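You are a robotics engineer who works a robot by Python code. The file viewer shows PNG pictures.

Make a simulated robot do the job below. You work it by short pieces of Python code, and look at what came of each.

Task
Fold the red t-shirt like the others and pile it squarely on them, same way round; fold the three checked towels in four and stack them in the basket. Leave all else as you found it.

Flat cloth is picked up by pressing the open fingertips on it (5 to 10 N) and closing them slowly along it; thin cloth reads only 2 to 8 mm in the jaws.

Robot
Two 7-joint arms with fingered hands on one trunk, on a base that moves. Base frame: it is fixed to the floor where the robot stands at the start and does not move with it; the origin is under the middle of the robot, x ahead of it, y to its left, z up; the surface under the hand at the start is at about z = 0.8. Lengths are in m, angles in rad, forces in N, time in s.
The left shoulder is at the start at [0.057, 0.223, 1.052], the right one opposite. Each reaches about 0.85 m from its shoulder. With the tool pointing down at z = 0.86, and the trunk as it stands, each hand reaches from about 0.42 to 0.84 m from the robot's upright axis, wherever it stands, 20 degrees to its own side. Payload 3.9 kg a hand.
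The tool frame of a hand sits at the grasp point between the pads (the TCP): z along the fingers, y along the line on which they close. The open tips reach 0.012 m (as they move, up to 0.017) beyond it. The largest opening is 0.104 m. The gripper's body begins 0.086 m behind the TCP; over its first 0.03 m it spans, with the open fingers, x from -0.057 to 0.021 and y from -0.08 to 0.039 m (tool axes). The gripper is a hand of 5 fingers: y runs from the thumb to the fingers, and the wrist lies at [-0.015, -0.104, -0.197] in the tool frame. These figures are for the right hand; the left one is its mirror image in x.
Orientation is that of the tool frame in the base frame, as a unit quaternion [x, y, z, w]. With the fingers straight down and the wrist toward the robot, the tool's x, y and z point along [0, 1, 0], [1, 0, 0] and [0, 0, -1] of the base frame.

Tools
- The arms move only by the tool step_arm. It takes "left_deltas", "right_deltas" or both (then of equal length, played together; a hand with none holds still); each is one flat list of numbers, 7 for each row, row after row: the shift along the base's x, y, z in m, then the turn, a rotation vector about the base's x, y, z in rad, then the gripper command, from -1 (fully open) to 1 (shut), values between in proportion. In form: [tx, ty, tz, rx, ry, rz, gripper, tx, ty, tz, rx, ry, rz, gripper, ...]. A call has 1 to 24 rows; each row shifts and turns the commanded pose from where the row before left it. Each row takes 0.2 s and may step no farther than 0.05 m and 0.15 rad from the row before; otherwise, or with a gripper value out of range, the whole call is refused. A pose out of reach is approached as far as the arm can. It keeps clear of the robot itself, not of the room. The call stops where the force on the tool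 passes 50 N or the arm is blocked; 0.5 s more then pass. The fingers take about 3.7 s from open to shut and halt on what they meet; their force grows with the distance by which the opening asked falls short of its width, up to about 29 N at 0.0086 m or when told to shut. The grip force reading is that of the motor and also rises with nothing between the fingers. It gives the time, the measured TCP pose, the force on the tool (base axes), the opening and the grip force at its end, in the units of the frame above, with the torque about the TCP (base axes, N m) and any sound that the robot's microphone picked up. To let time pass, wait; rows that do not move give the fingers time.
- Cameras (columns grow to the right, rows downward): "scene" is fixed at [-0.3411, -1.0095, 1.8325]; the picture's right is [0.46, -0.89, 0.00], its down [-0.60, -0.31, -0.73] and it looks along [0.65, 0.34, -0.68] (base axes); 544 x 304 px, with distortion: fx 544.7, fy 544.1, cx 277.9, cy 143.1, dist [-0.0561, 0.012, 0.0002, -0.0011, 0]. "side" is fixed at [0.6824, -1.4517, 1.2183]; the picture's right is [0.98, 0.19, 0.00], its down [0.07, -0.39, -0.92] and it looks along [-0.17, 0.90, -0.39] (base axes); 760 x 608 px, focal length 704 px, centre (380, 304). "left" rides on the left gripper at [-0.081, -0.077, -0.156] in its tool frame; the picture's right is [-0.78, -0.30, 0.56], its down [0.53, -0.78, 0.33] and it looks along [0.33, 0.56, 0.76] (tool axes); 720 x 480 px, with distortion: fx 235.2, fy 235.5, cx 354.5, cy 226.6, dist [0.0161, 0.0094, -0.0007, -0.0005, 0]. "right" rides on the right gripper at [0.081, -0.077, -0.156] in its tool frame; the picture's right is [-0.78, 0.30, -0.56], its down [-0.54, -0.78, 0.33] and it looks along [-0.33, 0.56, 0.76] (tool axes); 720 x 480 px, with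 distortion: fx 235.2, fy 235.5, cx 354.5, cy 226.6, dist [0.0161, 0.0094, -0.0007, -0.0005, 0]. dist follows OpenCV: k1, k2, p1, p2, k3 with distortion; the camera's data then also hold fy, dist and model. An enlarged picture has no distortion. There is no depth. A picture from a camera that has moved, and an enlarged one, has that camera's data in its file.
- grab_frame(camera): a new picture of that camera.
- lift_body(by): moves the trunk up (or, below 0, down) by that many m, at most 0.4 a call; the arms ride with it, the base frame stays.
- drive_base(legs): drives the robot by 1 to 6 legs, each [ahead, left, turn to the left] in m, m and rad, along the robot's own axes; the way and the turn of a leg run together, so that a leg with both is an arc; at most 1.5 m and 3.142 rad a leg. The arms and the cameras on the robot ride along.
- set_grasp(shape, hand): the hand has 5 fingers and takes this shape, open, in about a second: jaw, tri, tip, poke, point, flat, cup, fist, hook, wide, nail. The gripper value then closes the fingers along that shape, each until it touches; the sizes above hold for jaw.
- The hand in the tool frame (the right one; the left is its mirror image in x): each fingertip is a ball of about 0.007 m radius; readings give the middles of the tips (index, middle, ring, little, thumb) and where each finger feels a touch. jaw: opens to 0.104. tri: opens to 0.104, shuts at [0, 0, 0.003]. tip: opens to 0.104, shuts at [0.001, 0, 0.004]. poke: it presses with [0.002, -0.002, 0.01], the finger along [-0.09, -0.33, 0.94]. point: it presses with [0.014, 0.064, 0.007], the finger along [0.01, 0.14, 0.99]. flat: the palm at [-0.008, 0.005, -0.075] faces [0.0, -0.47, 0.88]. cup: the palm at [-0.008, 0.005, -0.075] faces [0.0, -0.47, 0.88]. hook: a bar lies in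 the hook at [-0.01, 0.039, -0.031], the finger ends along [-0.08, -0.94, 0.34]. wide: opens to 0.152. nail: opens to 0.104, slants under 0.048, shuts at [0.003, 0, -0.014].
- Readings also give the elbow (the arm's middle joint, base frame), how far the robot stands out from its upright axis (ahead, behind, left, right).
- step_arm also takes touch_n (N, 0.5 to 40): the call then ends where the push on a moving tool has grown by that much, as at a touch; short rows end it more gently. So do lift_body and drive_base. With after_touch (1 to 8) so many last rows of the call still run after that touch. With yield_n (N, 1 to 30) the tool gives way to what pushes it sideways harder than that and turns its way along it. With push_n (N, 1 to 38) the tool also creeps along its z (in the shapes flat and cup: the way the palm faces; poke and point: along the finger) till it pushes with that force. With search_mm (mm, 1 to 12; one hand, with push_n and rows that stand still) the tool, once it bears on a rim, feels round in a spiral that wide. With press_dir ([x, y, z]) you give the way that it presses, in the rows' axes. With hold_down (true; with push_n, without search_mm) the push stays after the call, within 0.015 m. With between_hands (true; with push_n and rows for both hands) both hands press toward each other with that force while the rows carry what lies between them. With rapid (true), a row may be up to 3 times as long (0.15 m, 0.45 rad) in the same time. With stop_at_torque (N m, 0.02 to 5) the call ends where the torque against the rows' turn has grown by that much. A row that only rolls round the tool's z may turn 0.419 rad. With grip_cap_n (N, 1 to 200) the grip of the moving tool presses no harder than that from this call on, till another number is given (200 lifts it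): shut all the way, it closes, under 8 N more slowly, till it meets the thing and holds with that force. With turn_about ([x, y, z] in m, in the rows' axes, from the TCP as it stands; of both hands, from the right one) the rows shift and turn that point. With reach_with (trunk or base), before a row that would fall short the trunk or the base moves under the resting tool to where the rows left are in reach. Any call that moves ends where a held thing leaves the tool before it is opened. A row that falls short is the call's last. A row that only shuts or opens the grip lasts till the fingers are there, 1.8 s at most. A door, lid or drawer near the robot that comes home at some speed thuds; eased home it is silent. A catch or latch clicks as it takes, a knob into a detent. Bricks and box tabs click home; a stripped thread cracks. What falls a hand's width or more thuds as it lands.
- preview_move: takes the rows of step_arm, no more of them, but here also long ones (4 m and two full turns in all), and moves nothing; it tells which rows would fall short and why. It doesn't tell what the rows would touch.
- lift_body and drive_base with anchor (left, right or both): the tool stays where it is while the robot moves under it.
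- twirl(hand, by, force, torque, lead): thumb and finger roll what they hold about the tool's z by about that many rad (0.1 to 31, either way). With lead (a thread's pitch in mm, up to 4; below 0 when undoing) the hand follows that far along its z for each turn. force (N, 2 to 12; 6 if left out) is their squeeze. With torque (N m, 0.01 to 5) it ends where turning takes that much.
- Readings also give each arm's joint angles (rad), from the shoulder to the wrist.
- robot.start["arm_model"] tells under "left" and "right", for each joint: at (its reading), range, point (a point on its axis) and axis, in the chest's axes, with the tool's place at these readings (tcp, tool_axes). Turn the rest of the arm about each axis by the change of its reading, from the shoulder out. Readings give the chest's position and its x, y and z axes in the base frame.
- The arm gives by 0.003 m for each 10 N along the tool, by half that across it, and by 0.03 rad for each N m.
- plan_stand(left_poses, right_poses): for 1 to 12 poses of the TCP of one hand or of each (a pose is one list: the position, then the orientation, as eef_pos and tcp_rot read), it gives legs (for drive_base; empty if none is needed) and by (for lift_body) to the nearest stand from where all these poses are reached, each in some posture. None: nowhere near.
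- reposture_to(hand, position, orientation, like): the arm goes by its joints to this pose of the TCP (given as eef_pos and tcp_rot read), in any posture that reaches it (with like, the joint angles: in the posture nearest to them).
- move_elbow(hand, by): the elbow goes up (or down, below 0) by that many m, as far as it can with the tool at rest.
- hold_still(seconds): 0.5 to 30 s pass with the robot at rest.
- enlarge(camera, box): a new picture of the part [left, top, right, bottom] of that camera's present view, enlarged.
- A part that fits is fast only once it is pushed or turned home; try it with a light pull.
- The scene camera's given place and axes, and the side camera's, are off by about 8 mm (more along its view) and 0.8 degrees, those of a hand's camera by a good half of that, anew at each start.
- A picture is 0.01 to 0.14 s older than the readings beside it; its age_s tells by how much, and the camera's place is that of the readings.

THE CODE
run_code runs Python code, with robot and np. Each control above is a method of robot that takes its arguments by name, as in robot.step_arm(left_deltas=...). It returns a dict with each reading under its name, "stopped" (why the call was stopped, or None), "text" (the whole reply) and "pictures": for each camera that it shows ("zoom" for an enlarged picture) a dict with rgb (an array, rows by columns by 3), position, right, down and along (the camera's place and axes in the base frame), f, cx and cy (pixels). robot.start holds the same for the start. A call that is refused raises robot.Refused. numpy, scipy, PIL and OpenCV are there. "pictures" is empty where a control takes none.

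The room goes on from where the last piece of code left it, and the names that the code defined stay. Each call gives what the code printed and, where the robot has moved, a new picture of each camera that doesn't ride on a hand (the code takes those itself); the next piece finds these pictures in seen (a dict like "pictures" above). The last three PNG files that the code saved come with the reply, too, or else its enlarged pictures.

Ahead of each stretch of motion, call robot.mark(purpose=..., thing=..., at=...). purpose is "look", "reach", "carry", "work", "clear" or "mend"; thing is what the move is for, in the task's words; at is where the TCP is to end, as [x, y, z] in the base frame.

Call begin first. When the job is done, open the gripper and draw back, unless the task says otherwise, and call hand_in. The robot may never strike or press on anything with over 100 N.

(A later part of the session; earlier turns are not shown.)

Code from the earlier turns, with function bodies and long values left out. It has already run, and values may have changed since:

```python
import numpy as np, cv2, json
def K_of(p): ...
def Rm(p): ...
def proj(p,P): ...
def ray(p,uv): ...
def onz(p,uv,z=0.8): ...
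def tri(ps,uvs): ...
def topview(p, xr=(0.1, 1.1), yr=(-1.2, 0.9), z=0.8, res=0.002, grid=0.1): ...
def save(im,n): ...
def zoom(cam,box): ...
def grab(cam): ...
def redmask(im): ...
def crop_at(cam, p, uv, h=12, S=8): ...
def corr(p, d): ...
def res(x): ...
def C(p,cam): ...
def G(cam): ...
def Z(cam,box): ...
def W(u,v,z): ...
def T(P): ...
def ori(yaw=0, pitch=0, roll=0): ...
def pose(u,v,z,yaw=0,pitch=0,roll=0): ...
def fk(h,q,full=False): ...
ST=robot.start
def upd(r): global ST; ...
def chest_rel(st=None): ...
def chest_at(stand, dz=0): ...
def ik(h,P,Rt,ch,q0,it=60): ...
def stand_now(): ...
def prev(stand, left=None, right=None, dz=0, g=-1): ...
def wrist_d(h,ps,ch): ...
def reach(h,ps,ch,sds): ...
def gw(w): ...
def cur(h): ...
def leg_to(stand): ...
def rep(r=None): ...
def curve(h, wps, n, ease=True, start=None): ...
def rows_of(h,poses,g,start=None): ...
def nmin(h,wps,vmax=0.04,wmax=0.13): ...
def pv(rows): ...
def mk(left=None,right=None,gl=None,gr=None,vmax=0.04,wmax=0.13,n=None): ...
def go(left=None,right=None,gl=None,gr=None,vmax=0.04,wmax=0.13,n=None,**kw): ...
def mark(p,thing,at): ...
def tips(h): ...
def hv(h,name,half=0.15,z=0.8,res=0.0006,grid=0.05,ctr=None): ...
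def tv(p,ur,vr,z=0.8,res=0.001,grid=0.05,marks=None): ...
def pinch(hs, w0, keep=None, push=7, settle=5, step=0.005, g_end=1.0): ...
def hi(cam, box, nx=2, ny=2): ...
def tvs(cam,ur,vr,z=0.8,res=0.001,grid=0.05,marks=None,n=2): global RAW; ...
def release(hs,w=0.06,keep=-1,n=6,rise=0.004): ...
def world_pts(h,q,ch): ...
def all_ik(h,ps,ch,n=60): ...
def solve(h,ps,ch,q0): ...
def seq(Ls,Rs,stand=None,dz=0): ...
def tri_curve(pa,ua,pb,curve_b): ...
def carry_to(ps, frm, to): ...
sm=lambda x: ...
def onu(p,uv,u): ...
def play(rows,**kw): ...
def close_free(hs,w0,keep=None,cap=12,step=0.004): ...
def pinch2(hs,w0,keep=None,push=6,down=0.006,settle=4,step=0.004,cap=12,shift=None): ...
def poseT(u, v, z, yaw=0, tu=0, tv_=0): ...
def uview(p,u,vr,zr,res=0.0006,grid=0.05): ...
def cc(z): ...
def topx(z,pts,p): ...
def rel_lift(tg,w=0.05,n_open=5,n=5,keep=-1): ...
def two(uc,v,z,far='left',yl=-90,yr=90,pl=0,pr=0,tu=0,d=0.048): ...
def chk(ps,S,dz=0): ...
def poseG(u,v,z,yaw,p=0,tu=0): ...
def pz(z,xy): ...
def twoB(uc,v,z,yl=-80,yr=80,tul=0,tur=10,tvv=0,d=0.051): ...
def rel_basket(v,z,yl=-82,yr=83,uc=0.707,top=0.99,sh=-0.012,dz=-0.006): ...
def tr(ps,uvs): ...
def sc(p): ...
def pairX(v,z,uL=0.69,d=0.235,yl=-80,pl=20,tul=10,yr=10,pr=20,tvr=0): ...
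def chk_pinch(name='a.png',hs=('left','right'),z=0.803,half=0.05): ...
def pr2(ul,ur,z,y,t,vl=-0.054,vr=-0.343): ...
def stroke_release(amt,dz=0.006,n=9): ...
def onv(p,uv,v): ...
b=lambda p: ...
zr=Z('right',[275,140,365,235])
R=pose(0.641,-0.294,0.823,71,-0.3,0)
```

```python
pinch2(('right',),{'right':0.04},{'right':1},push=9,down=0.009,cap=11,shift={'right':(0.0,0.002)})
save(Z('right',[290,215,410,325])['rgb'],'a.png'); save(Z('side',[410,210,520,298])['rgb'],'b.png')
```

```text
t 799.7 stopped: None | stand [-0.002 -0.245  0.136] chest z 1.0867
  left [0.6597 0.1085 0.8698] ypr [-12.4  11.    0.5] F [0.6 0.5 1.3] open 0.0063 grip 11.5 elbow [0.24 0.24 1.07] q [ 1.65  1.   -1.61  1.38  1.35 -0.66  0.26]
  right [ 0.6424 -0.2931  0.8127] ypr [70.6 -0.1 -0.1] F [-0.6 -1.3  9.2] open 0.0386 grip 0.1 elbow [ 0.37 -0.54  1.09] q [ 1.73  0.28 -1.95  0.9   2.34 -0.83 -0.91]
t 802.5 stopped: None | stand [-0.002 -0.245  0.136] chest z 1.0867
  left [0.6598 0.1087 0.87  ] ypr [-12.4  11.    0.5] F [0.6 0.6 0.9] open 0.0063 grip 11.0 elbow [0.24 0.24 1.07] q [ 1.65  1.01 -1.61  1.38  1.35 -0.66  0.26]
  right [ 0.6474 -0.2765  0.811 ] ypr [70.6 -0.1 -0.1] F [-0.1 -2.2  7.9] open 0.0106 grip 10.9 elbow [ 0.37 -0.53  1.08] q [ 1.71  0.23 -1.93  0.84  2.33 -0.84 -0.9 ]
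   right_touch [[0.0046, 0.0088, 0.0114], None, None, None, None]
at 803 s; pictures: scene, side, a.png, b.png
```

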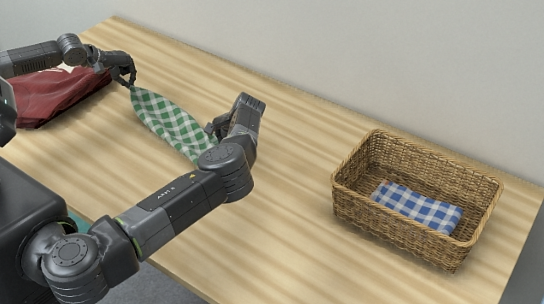

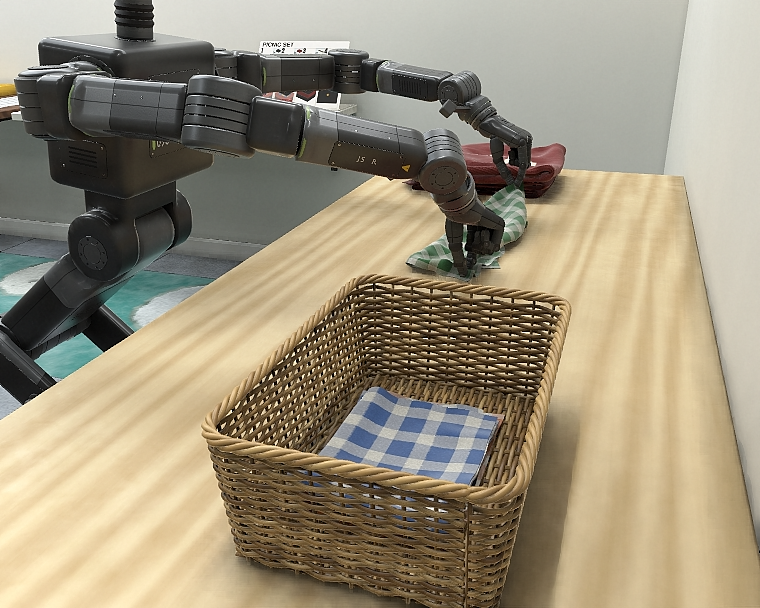

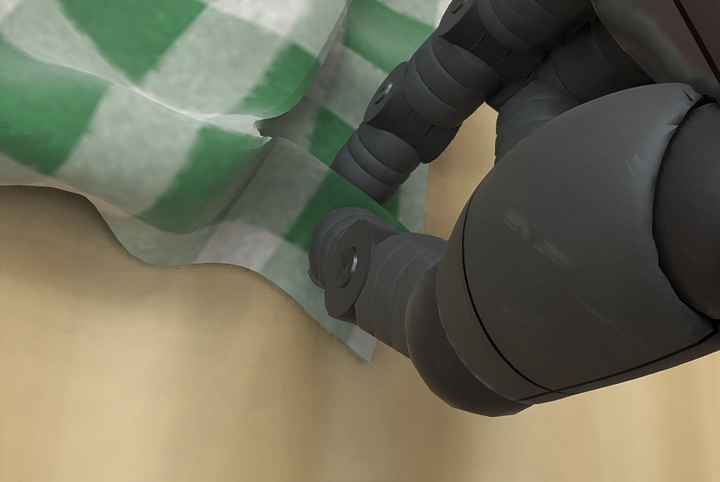

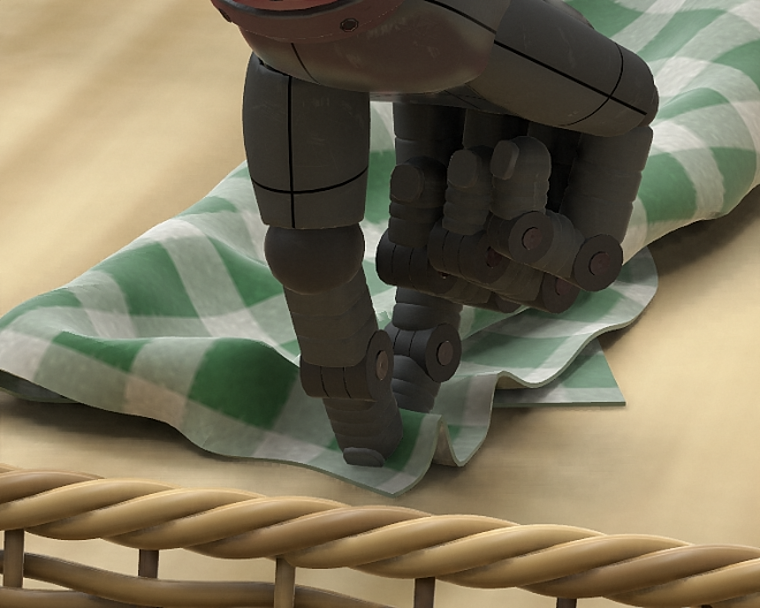

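```python
Lw=[poseG(0.658,0.103,0.90,-14,11,4),poseG(0.65,0.095,0.98,-22,14,10),poseG(0.64,0.09,1.07,-30,15,18)]
Rw=[pose(0.648,-0.277,0.865,71,0,-3),poseT(0.655,-0.284,0.97,71,14),poseT(0.665,-0.29,1.07,70,25)]
rows=mk(Lw,Rw,n=14); s=pv(rows); print(s)
pl_=np.array(cur('left')[:3])+np.cumsum(rows['left'][:,:3],0); pr_=np.array(cur('right')[:3])+np.cumsum(rows['right'][:,:3],0); print(np.round(np.linalg.norm(pl_-pr_,axis=1),3))
if not s:
    mark('work','green checked towel',Lw[-1]); play(rows); rep()
    save(np.hstack([G('left')['rgb'],G('right')['rgb']]),'b.png'); save(Z('side',[400,60,600,290])['rgb'],'a.png'); save(Z('scene',[90,10,290,170])['rgb'],'c.png')
```

```text
[]
[0.389 0.386 0.384 0.381 0.379 0.379 0.379 0.379 0.379 0.379 0.38  0.38
 0.381 0.381]
t 806.3 stopped: None | stand [-0.002 -0.245  0.136] chest z 1.0859
  left [0.6405 0.0896 1.0696] ypr [-33.9  30.2  10.1] F [0.7 0.4 1.1] open 0.0063 grip 11.3 elbow [0.19 0.27 1.1 ] q [ 1.8   1.15 -1.37  1.53  1.68 -0.68 -0.24]
  right [ 0.665  -0.2897  1.0648] ypr [ 72.2   7.9 -23.5] F [ 0.3 -0.5 -0.4] open 0.0106 grip 11.1 elbow [ 0.32 -0.58  1.22] q [ 2.19  0.4  -1.93  1.19  2.17 -0.73 -0.71]
at 807 s; pictures: scene, side, b.png, a.png, c.png
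```

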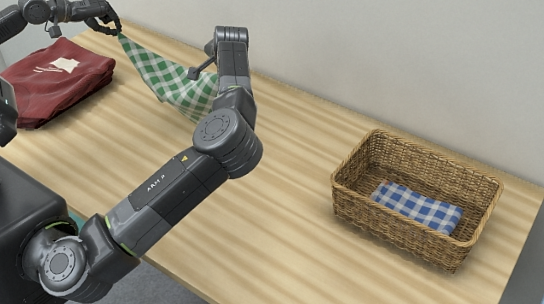

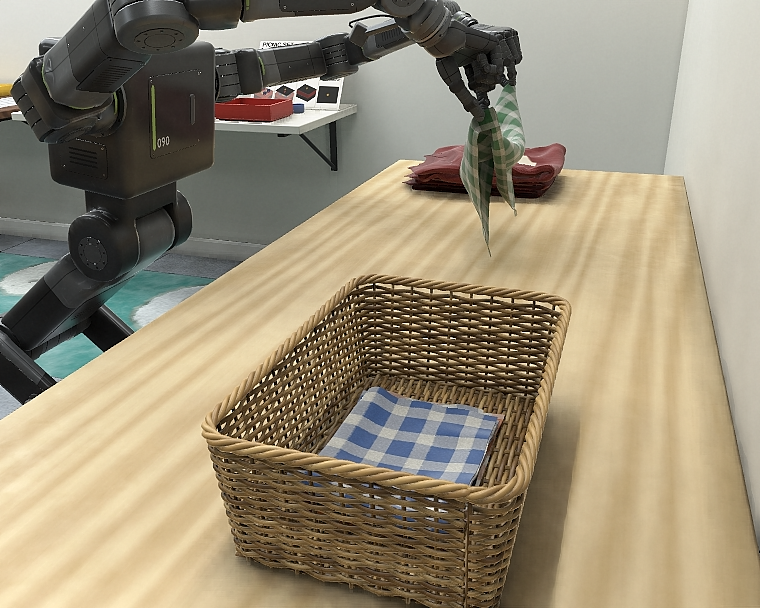

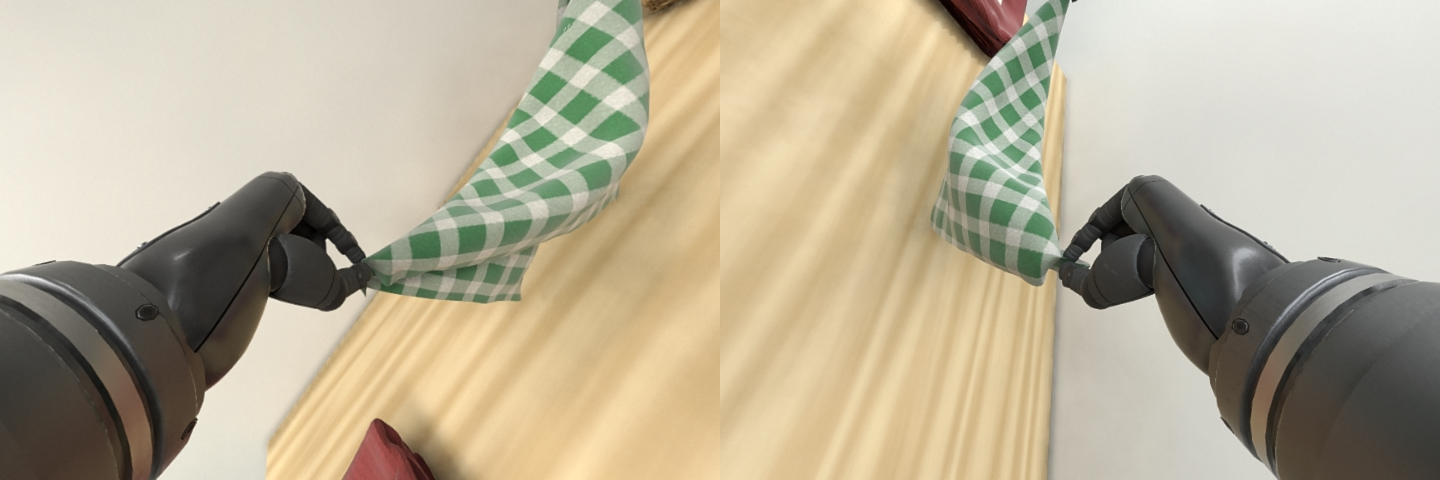

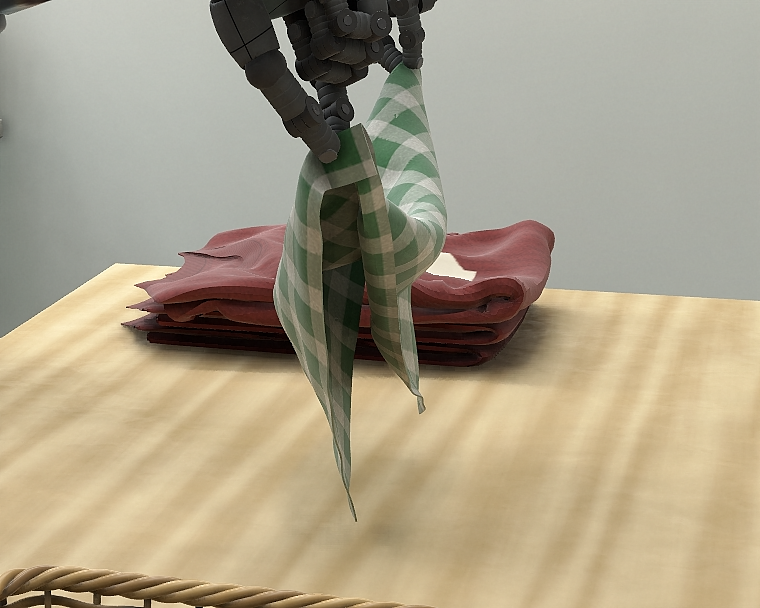

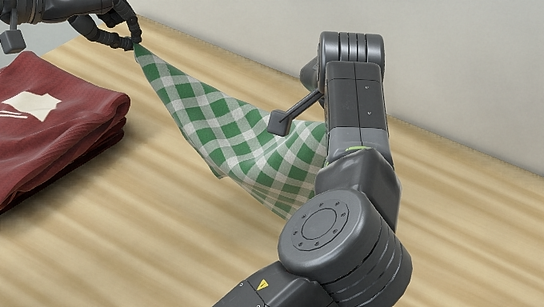

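```python
pl=G('left'); pr=G('right'); zs=Z('side',[400,60,600,290])
print('Q',tr([pl,zs],[(521,300),(424,410)]),'U',tr([pr,zs],[(212,222),(357,521)]))
save(Z('left',[330,200,560,330])['rgb'],'a.png')
```

```text
Q (array([ 6.862e-01, -7.000e-04,  8.293e-01]), array([0.8, 1. ])) U (array([ 0.6722, -0.1858,  0.8032]), array([1.5, 2.9]))
at 807 s; pictures: a.png
```

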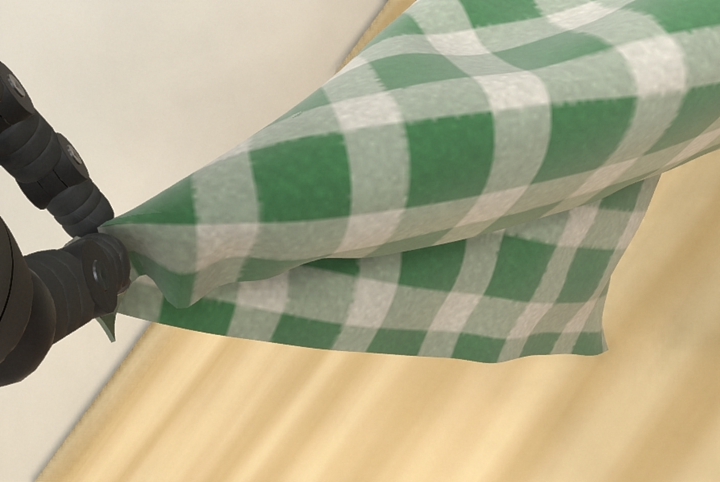

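```python
Lw=[poseG(0.615,0.087,1.042,-30,15,16),poseG(0.55,0.075,1.005,-32,13,12),poseG(0.45,0.055,0.915,-38,8,8),poseG(0.39,0.04,0.85,-42,5,5)]
Rw=[poseT(0.65,-0.297,1.04,70,24),poseT(0.61,-0.308,1.005,70,22),poseT(0.545,-0.324,0.925,70,18),poseT(0.50,-0.335,0.865,70,14)]
rows=mk(Lw,Rw,n=16); s=pv(rows); print(s)
if not s:
    play(rows); rep()
    save(tvs('scene',(0.33,0.80),(-0.42,0.14),0.803,0.0007),'a.png'); save(np.hstack([G('left')['rgb'],G('right')['rgb']]),'b.png'); save(Z('side',[340,150,560,300])['rgb'],'c.png')
```

```text
[]
t 811.0 stopped: None | stand [-0.002 -0.245  0.136] chest z 1.0856
  left [0.3894 0.0391 0.8504] ypr [-42.3   8.9   3.6] F [0.5 0.8 1.1] open 0.0063 grip 10.7 elbow [0.05 0.3  1.08] q [ 1.5   1.62 -1.57  2.3   1.42 -0.61 -0.05]
  right [ 0.4986 -0.3355  0.8651] ypr [ 70.4   4.8 -13.6] F [ 0.4 -0.7 -0.1] open 0.0106 grip 10.9 elbow [ 0.28 -0.68  1.17] q [ 2.1   0.74 -2.18  1.96  1.48 -0.42 -0.01]
at 811 s; pictures: scene, side, a.png, b.png, c.png
```

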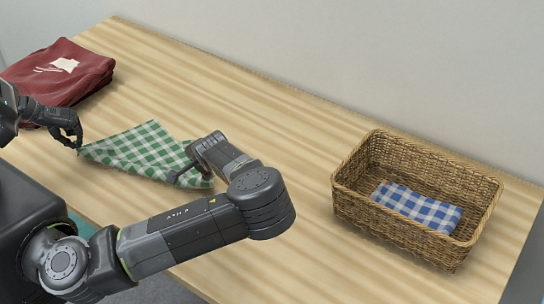

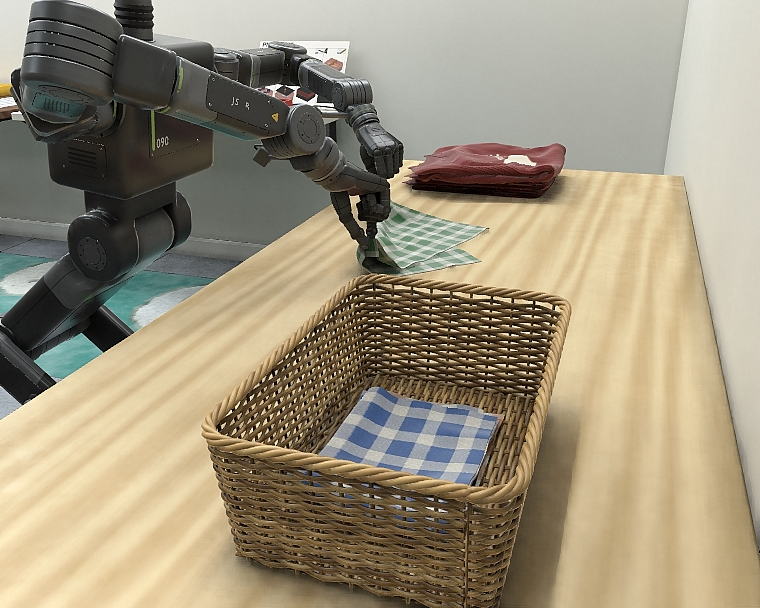

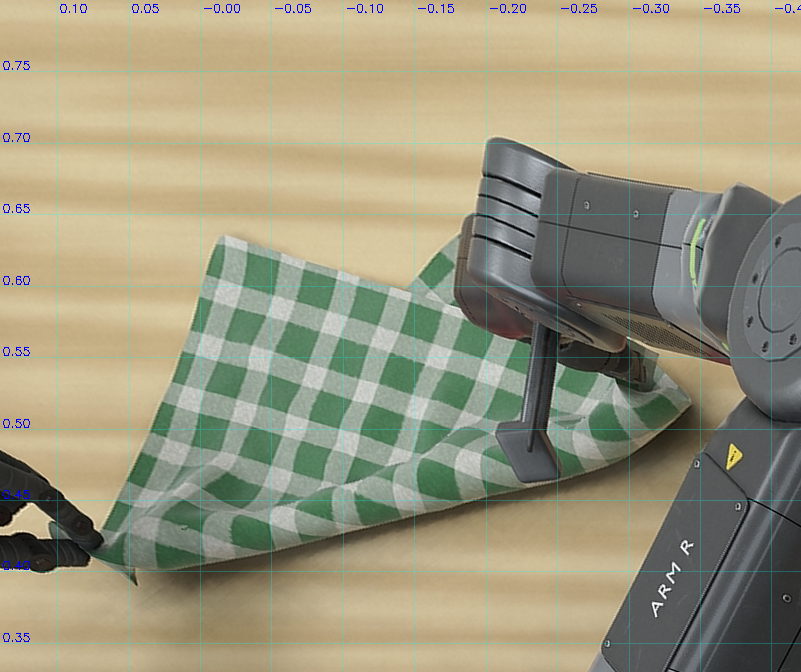

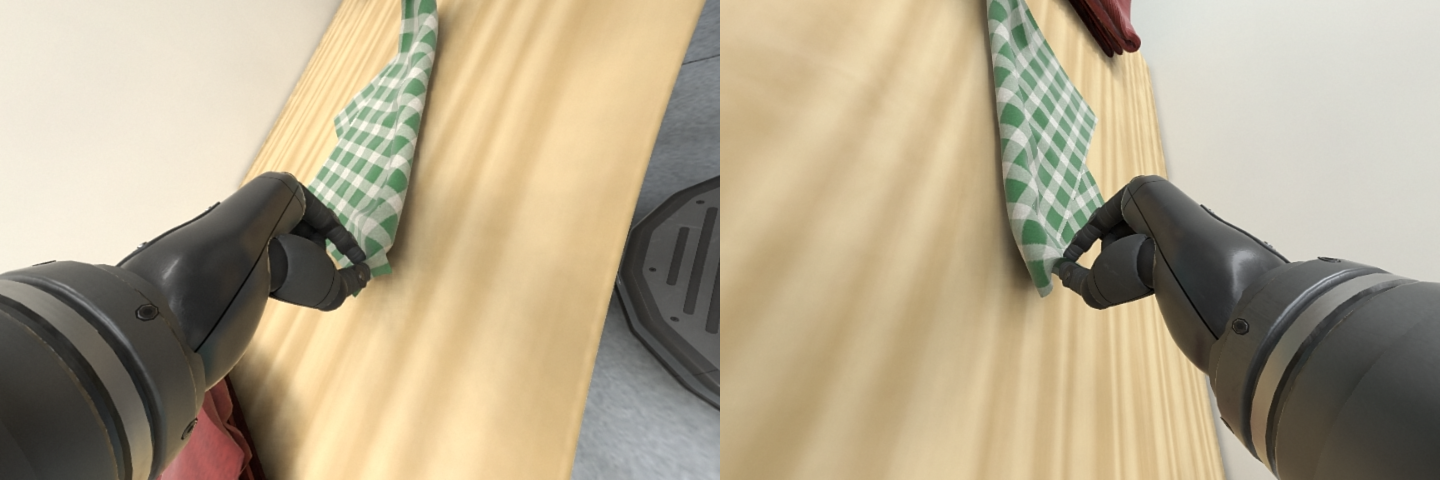

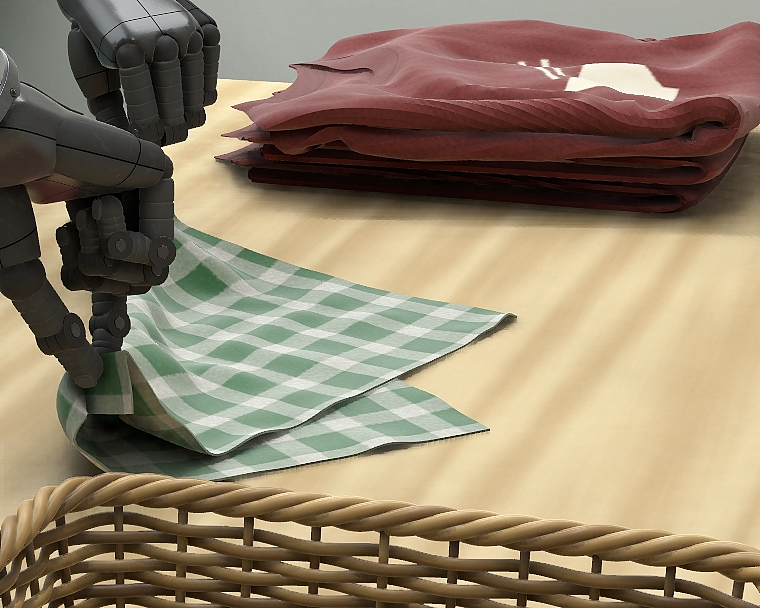

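```python
rep()
im=tvs('scene',(0.3,0.8),(-0.45,0.15),0.803,0.0007); save(im,'a.png')
save(G('left')['rgb'],'b.png'); save(G('right')['rgb'],'c.png')
```

```text
t 811.0 stopped: None | stand [-0.002 -0.245  0.136] chest z 1.0856
  left [0.3894 0.0391 0.8504] ypr [-42.3   8.9   3.6] F [0.5 0.8 1.1] open 0.0063 grip 10.7 elbow [0.05 0.3  1.08] q [ 1.5   1.62 -1.57  2.3   1.42 -0.61 -0.05]
  right [ 0.4986 -0.3355  0.8651] ypr [ 70.4   4.8 -13.6] F [ 0.4 -0.7 -0.1] open 0.0106 grip 10.9 elbow [ 0.28 -0.68  1.17] q [ 2.1   0.74 -2.18  1.96  1.48 -0.42 -0.01]
at 811 s; pictures: a.png, b.png, c.png
```

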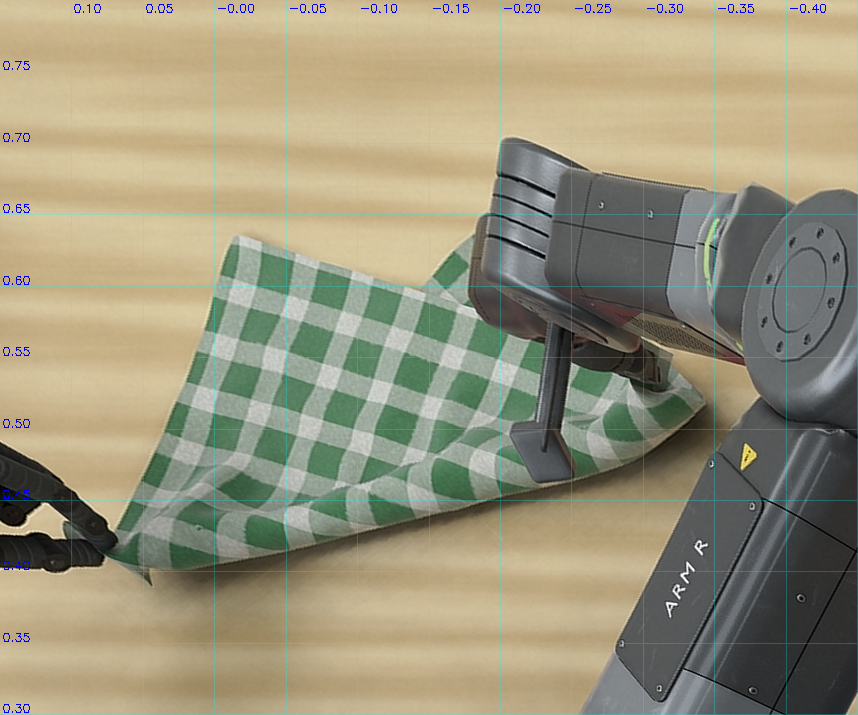

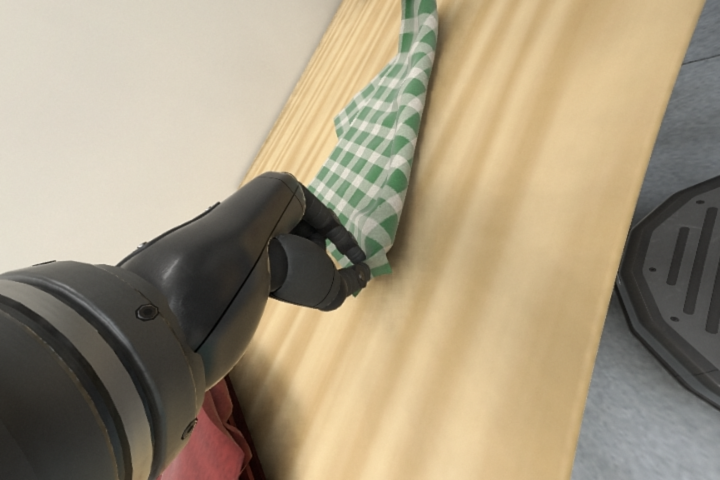

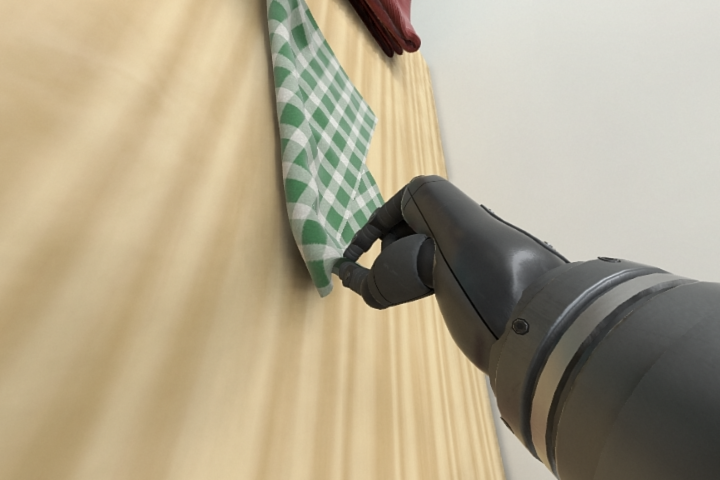

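```python
wl=[pose(0.44,0.055,0.885,-58,5),pose(0.57,-0.015,0.875,-95,0),pose(0.608,-0.0445,0.84,-107,0),pose(0.608,-0.0445,0.812,-107,0)]
rows=mk(left=wl,gl=gw(0.04)); print(len(rows['left']),pv(rows))
for du in (0,0.02,0.04):
    wl=[pose(0.44,0.055,0.885,-58,5),pose(0.57,-0.015,0.875,-95,0),pose(0.608+du,-0.0445,0.84,-107,0),pose(0.608+du,-0.0445,0.80,-107,0)]
    rows=mk(left=wl,gl=gw(0.04)); print(du,pv(rows))
```

```text
13 []
0 []
0.02 [('left hand would fall short', 'row 13 (row 13: joint 4 at its end (1 is at the shoulder); short by 0.008 m and 0.017 rad; the last pose is in reach with the trunk moved by -0.15 m; with reach_with the robot looks for a place from which the rows are in reach)')]
0.04 [('left hand would fall short', 'row 14, 15, 17 (row 14: the arm is stretched; short by 0.005 m and 0.017 rad; the last pose is in reach with the trunk moved by -0.05 m; with reach_with the robot looks for a place from which the rows are in reach)')]
at 811 s; pictures: scene, side
```

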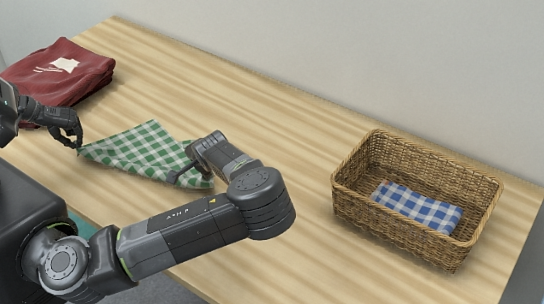

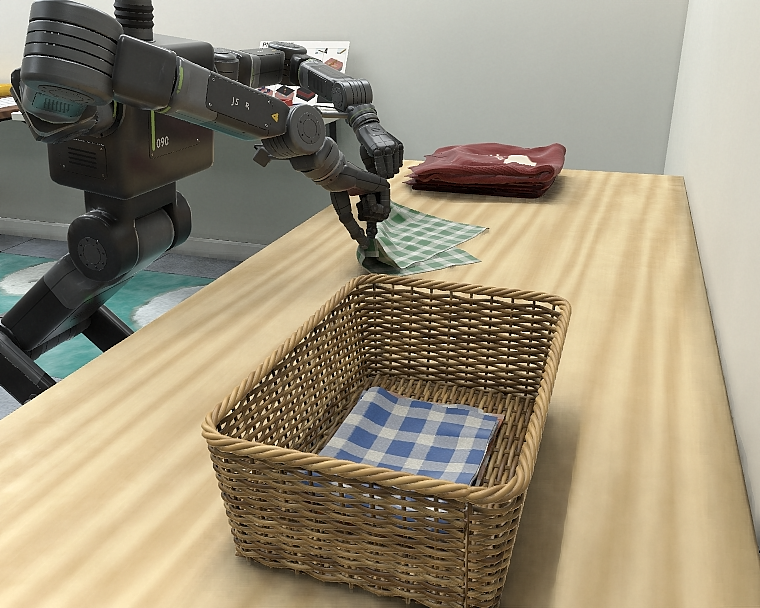

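```python
print([ (k,v) for k,v in ST.items() if 'shape' in k or 'grasp' in k], np.round(ST['left_fingertips'],3))
tgt=pose(0.603,-0.0445,0.848,-106,0)
mark('reach','green towel',tgt)
r=rel_lift({'left':[pose(0.42,0.065,0.885,-55,5),pose(0.555,-0.005,0.88,-92,0),tgt]},w=0.04,n_open=4,n=12,keep=0)
hv('left','a.png',half=0.1,z=0.802,res=0.0004,grid=0.02)
```

```text
[('left_shape', 'tip'), ('right_shape', 'tip')] [[-0.002  0.006  0.003]
 [ 0.008 -0.003 -0.058]
 [ 0.025 -0.004 -0.066]
 [ 0.037 -0.005 -0.071]
 [ 0.    -0.007  0.002]]
t 816.3 stopped: None | stand [-0.002 -0.245  0.136] chest z 1.0857
  left [ 0.6034 -0.044   0.8476] ypr [-1.061e+02 -1.000e-01 -1.000e-01] F [0.4 0.3 0.8] open 0.0399 grip 0.0 elbow [0.35 0.1  1.06] q [ 1.62  0.46 -1.5   0.71  2.14 -1.57 -1.62]
  right [ 0.4998 -0.3365  0.8653] ypr [ 70.4   4.9 -13.5] F [ 0.3 -0.7 -0.2] open 0.0106 grip 10.9 elbow [ 0.28 -0.68  1.17] q [ 2.1   0.74 -2.18  1.96  1.48 -0.42 -0.01]
at 816 s; pictures: scene, side, a.png
```

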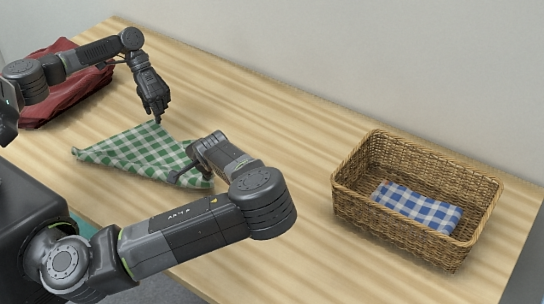

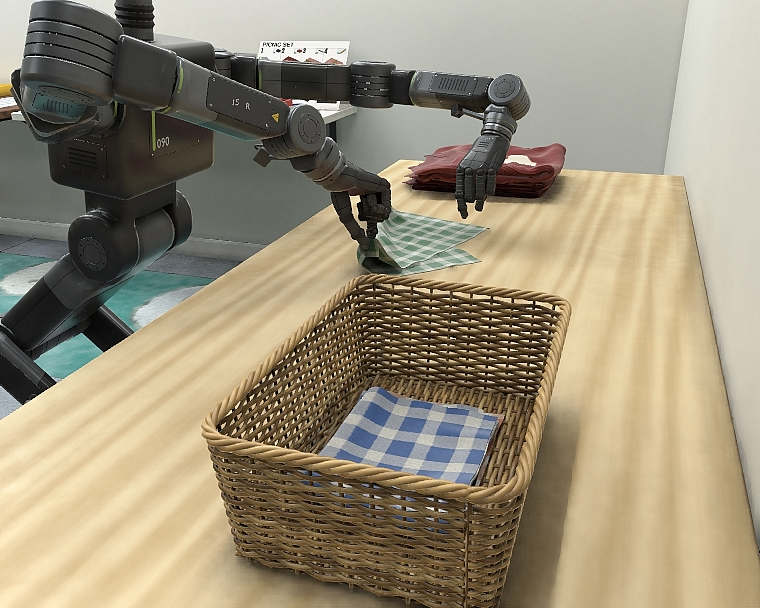

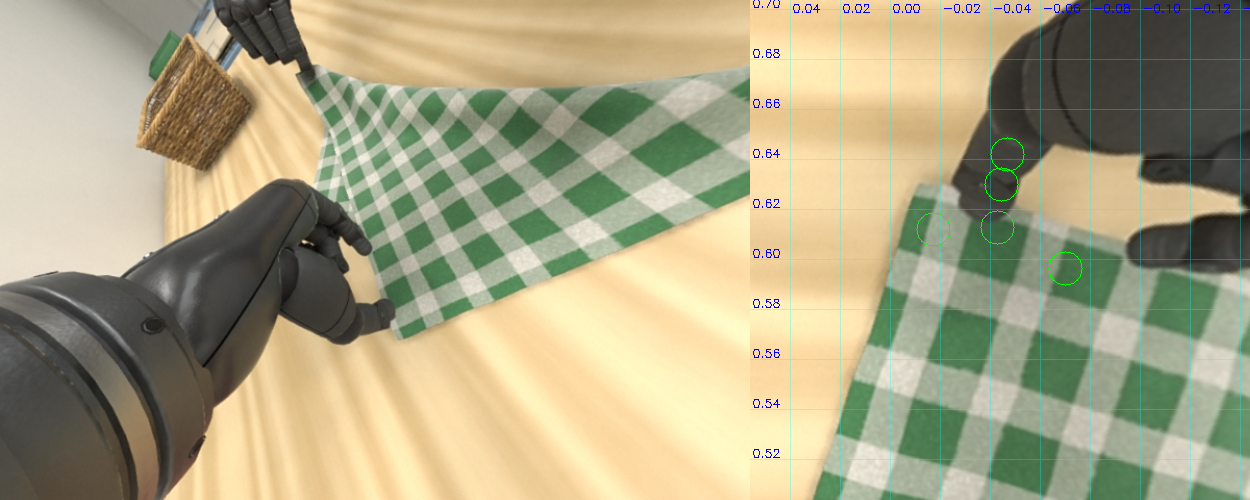

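```python
print([np.round(j['range'],2) for j in robot.start['arm_model']['left']['joints']] if 'joints' in robot.start['arm_model']['left'] else robot.start['arm_model']['left'].keys())
tgt=pose(0.6055,-0.0445,0.823,-106,0)
mark('reach','green towel',pose(0.6055,-0.0445,0.812))
r=go(left=[tgt],gl=gw(0.04),n=3); rep()
if r is not None and r['stopped'] is None:
    pinch2(('left',),{'left':0.04},{'left':1},push=9,down=0.009,cap=11)
    chk_pinch('a.png',hs=('left',))
```

```text
dict_keys(['at', 'range', 'point', 'axis', 'slides', 'tcp', 'tool_axes'])
t 817.4 stopped: None | stand [-0.002 -0.245  0.136] chest z 1.0857
  left [ 0.6063 -0.0446  0.8239] ypr [-1.061e+02  0.000e+00 -1.000e-01] F [0.8 0.3 0.9] open 0.0399 grip 0.1 elbow [0.35 0.1  1.05] q [ 1.58  0.44 -1.5   0.65  2.13 -1.55 -1.67]
  right [ 0.4997 -0.3364  0.8653] ypr [ 70.4   4.9 -13.5] F [ 0.2 -0.6 -0.2] open 0.0106 grip 10.8 elbow [ 0.28 -0.68  1.17] q [ 2.1   0.74 -2.18  1.96  1.48 -0.42 -0.01]
t 819.1 stopped: None | stand [-0.002 -0.245  0.136] chest z 1.0858
  left [ 0.6057 -0.0448  0.8129] ypr [-106.     0.2    0. ] F [ 0.   2.5 10.6] open 0.0366 grip 0.0 elbow [0.35 0.09 1.04] q [ 1.56  0.43 -1.48  0.63  2.12 -1.54 -1.69]
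  right [ 0.4991 -0.3364  0.8654] ypr [ 70.4   4.9 -13.5] F [ 0.3 -0.5 -0.2] open 0.0106 grip 10.8 elbow [ 0.28 -0.68  1.17] q [ 2.1   0.74 -2.18  1.96  1.48 -0.42 -0.01]
t 821.8 stopped: None | stand [-0.002 -0.245  0.136] chest z 1.0857
  left [ 0.6018 -0.0605  0.8105] ypr [-1.06e+02  1.00e-01  2.00e-01] F [1.5 2.8 9.3] open 0.0139 grip 10.6 elbow [0.35 0.1  1.04] q [ 1.55  0.44 -1.48  0.71  2.11 -1.51 -1.63]
  right [ 0.4994 -0.3364  0.8654] ypr [ 70.4   4.9 -13.5] F [ 0.3 -0.7 -0.3] open 0.0106 grip 11.4 elbow [ 0.28 -0.68  1.17] q [ 2.1   0.74 -2.18  1.96  1.48 -0.42 -0.01]
   left_touch [None, None, None, None, [-0.0035, -0.0122, 0.0101]]
at 822 s; pictures: scene, side, a.png
```

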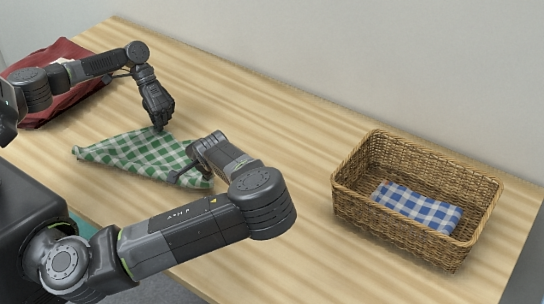

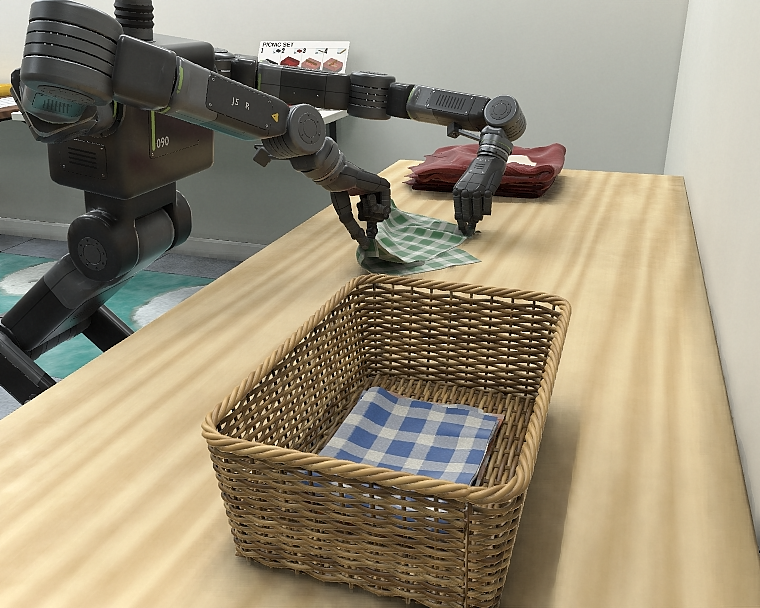

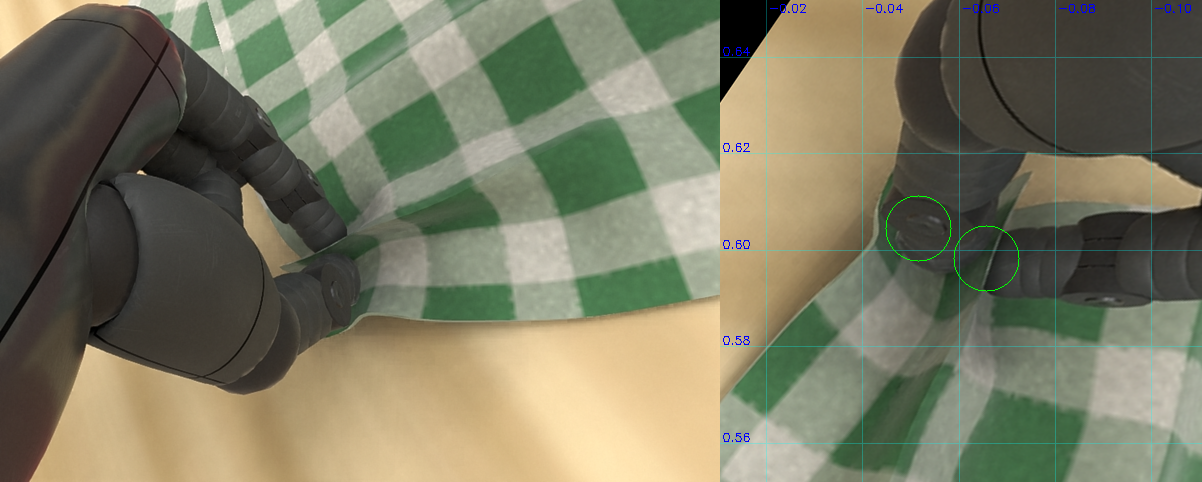

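```python
L=[poseT(0.598,-0.062,0.86,-103,2),poseT(0.603,-0.07,0.98,-90,13),poseT(0.625,-0.075,1.13,-72,30)]
R=[poseT(0.512,-0.343,0.895,70,15),poseT(0.57,-0.368,0.995,71,22),poseT(0.625,-0.378,1.13,72,30)]
rows=mk(L,R,1,1,n=16); print(pv(rows))
pl=T(curve('left',L,16)[:,:3]); pr=T(curve('right',R,16)[:,:3]); print(np.round(np.linalg.norm(pl-pr,axis=1),3))
if not pv(rows):
    mark('work','green towel',L[-1]); play(rows); rep()
    save(Z('scene',[40,20,320,220])['rgb'],'a.png'); save(np.hstack([G('left')['rgb'],G('right')['rgb']]),'b.png')
```

```text
[]
[0.299 0.299 0.298 0.299 0.299 0.3   0.301 0.301 0.301 0.302 0.302 0.303
 0.303 0.303 0.303 0.303]
t 826.0 stopped: None | stand [-0.002 -0.245  0.136] chest z 1.0867
  left [ 0.6246 -0.0755  1.126 ] ypr [-74.7   8.9  28.4] F [0.5 0.8 0.8] open 0.0109 grip 11.3 elbow [0.28 0.19 1.16] q [ 2.    0.75 -1.37  1.38  1.83 -1.08 -0.76]
  right [ 0.6251 -0.3774  1.1298] ypr [ 74.2   8.9 -28.5] F [ 0.2 -0.5 -0.4] open 0.0106 grip 10.8 elbow [ 0.27 -0.66  1.22] q [ 2.25  0.68 -1.78  1.39  2.05 -0.87 -0.74]
at 827 s; pictures: scene, side, a.png, b.png
```

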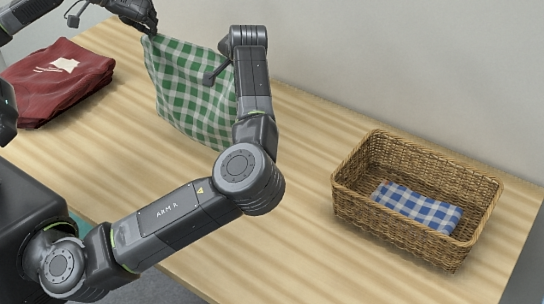

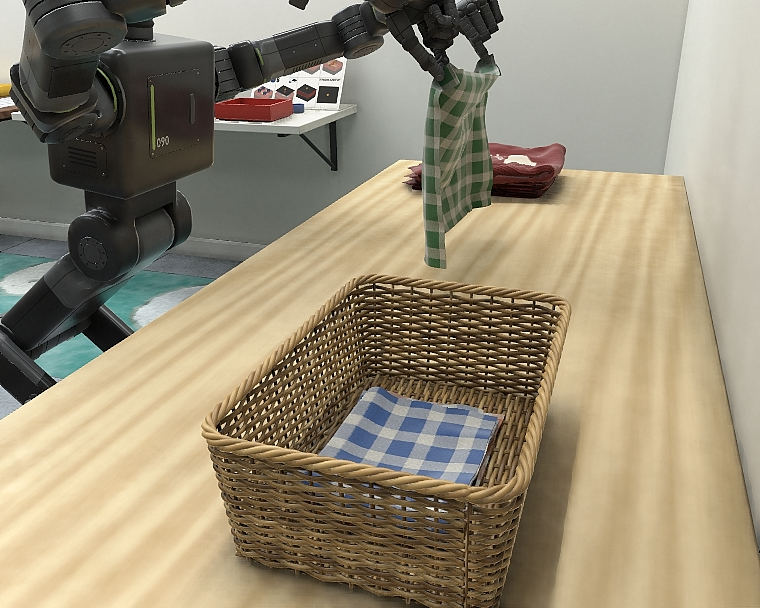

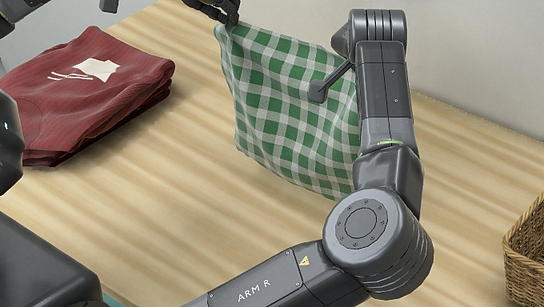

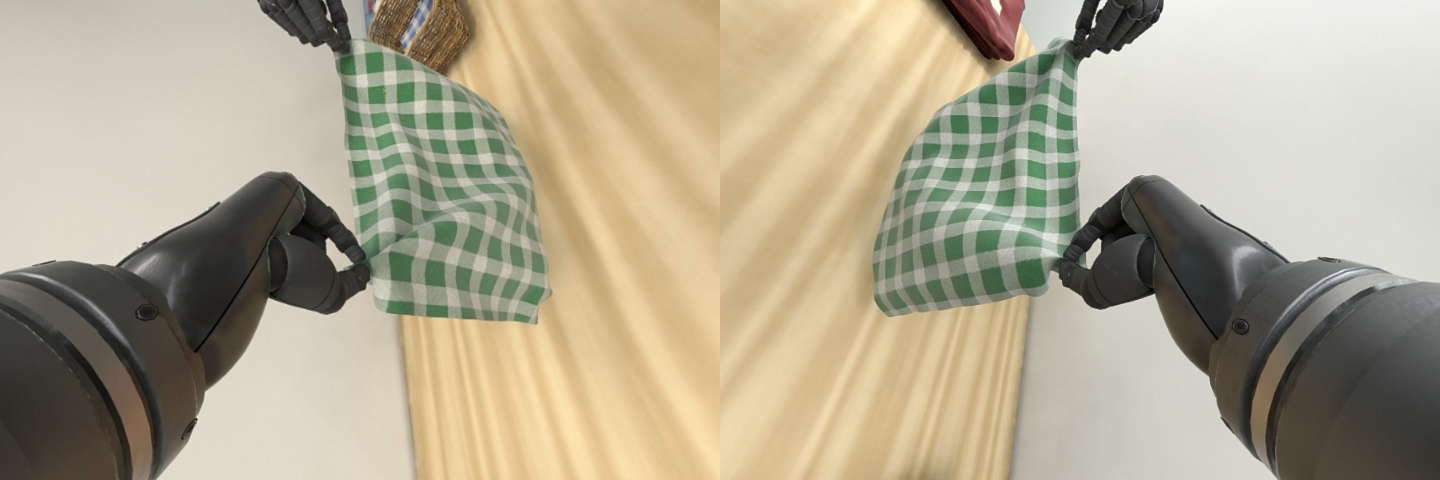

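```python
s=Z('side',[380,30,560,290]); save(s['rgb'],'a.png')
l=Z('left',[330,150,600,350]); r_=Z('right',[130,150,400,350]); save(np.hstack([l['rgb'],r_['rgb']]),'b.png')
sc=Z('scene',[120,20,260,170]); save(sc['rgb'],'c.png')
S_=G('side'); print(onv(S_,[425,264],-0.40),onv(S_,[446,267],-0.40),onv(S_,[490,205],-0.05))
print(s['rgb'].shape,l['rgb'].shape,sc['rgb'].shape)
```

```text
[ 0.61432481 -0.4         0.85995658] [ 0.6461053  -0.4         0.85854569] [ 0.64283362 -0.05        0.85960566]
(608, 760, 3) (482, 720, 3) (307, 544, 3)
at 830 s; pictures: a.png, b.png, c.png
```

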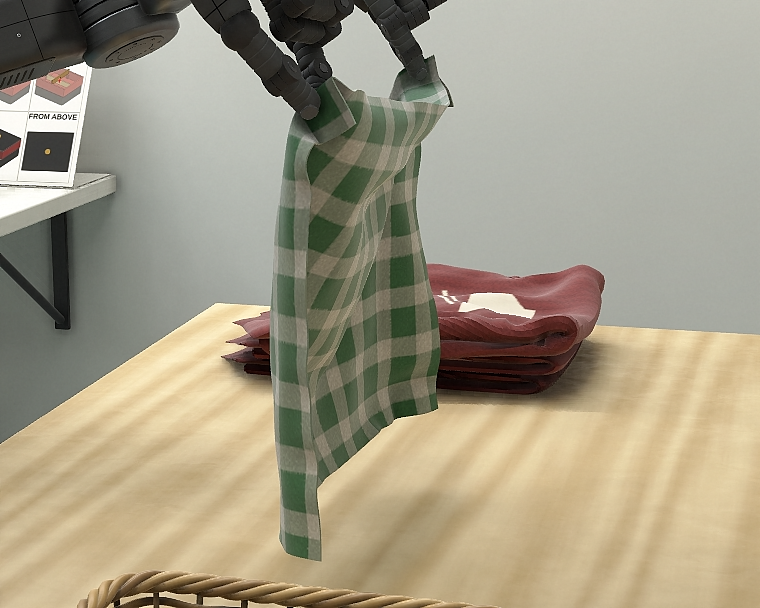

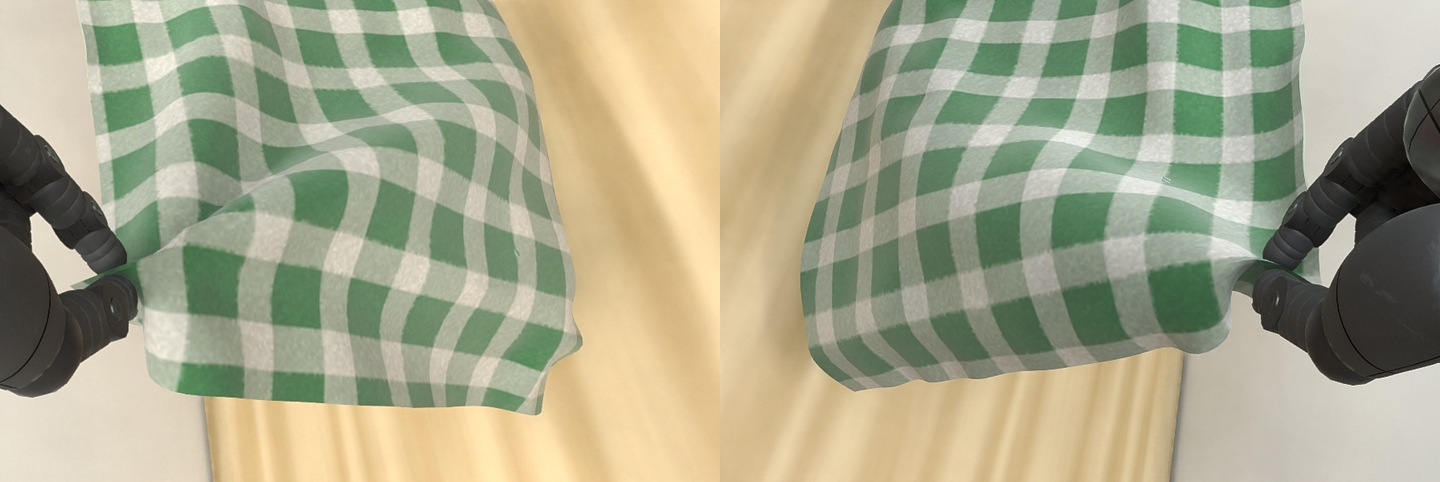

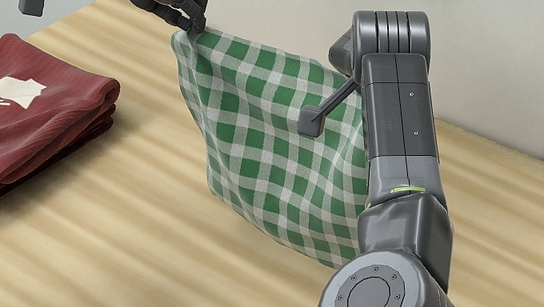

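```python
vl,vr=-0.072,-0.382
def two(u,z,y,tu,vl=vl,vr=vr): return poseT(u,vl,z,-y,tu),poseT(u,vr,z,y,tu)
ps=[two(0.620,1.083,72,30),two(0.566,1.035,74,27),two(0.468,0.94,77,22),two(0.380,0.885,80,18)]
L=[p[0] for p in ps]; R=[p[1] for p in ps]
rows=mk(L,R,1,1,n=20); print(pv(rows))
if not pv(rows):
    mark('work','green towel',L[-1]); play(rows); rep()
    save(tvs('scene',(0.3,0.75),(-0.48,0.03),0.803,0.0006),'a.png')
    a=tv(G('left'),(0.35,0.72),(-0.45,0.0),0.802,0.0007,0.05); b=tv(G('right'),(0.35,0.72),(-0.45,0.0),0.802,0.0007,0.05); save(np.hstack([a,b]),'b.png')
```

```text
[]
t 834.8 stopped: None | stand [-0.002 -0.245  0.136] chest z 1.087
  left [ 0.3792 -0.072   0.8853] ypr [-80.    2.8  17.8] F [0.7 0.3 0.9] open 0.0109 grip 10.8 elbow [0.15 0.29 1.08] q [ 1.67  1.3  -1.58  2.37  1.5  -0.8  -0.41]
  right [ 0.3797 -0.3816  0.8847] ypr [ 80.7   2.7 -17.7] F [ 0.2 -0.4 -0.1] open 0.0106 grip 10.8 elbow [ 0.2  -0.75  1.15] q [ 2.18  1.1  -2.16  2.38  1.39 -0.58 -0.15]
at 835 s; pictures: scene, side, a.png, b.png
```

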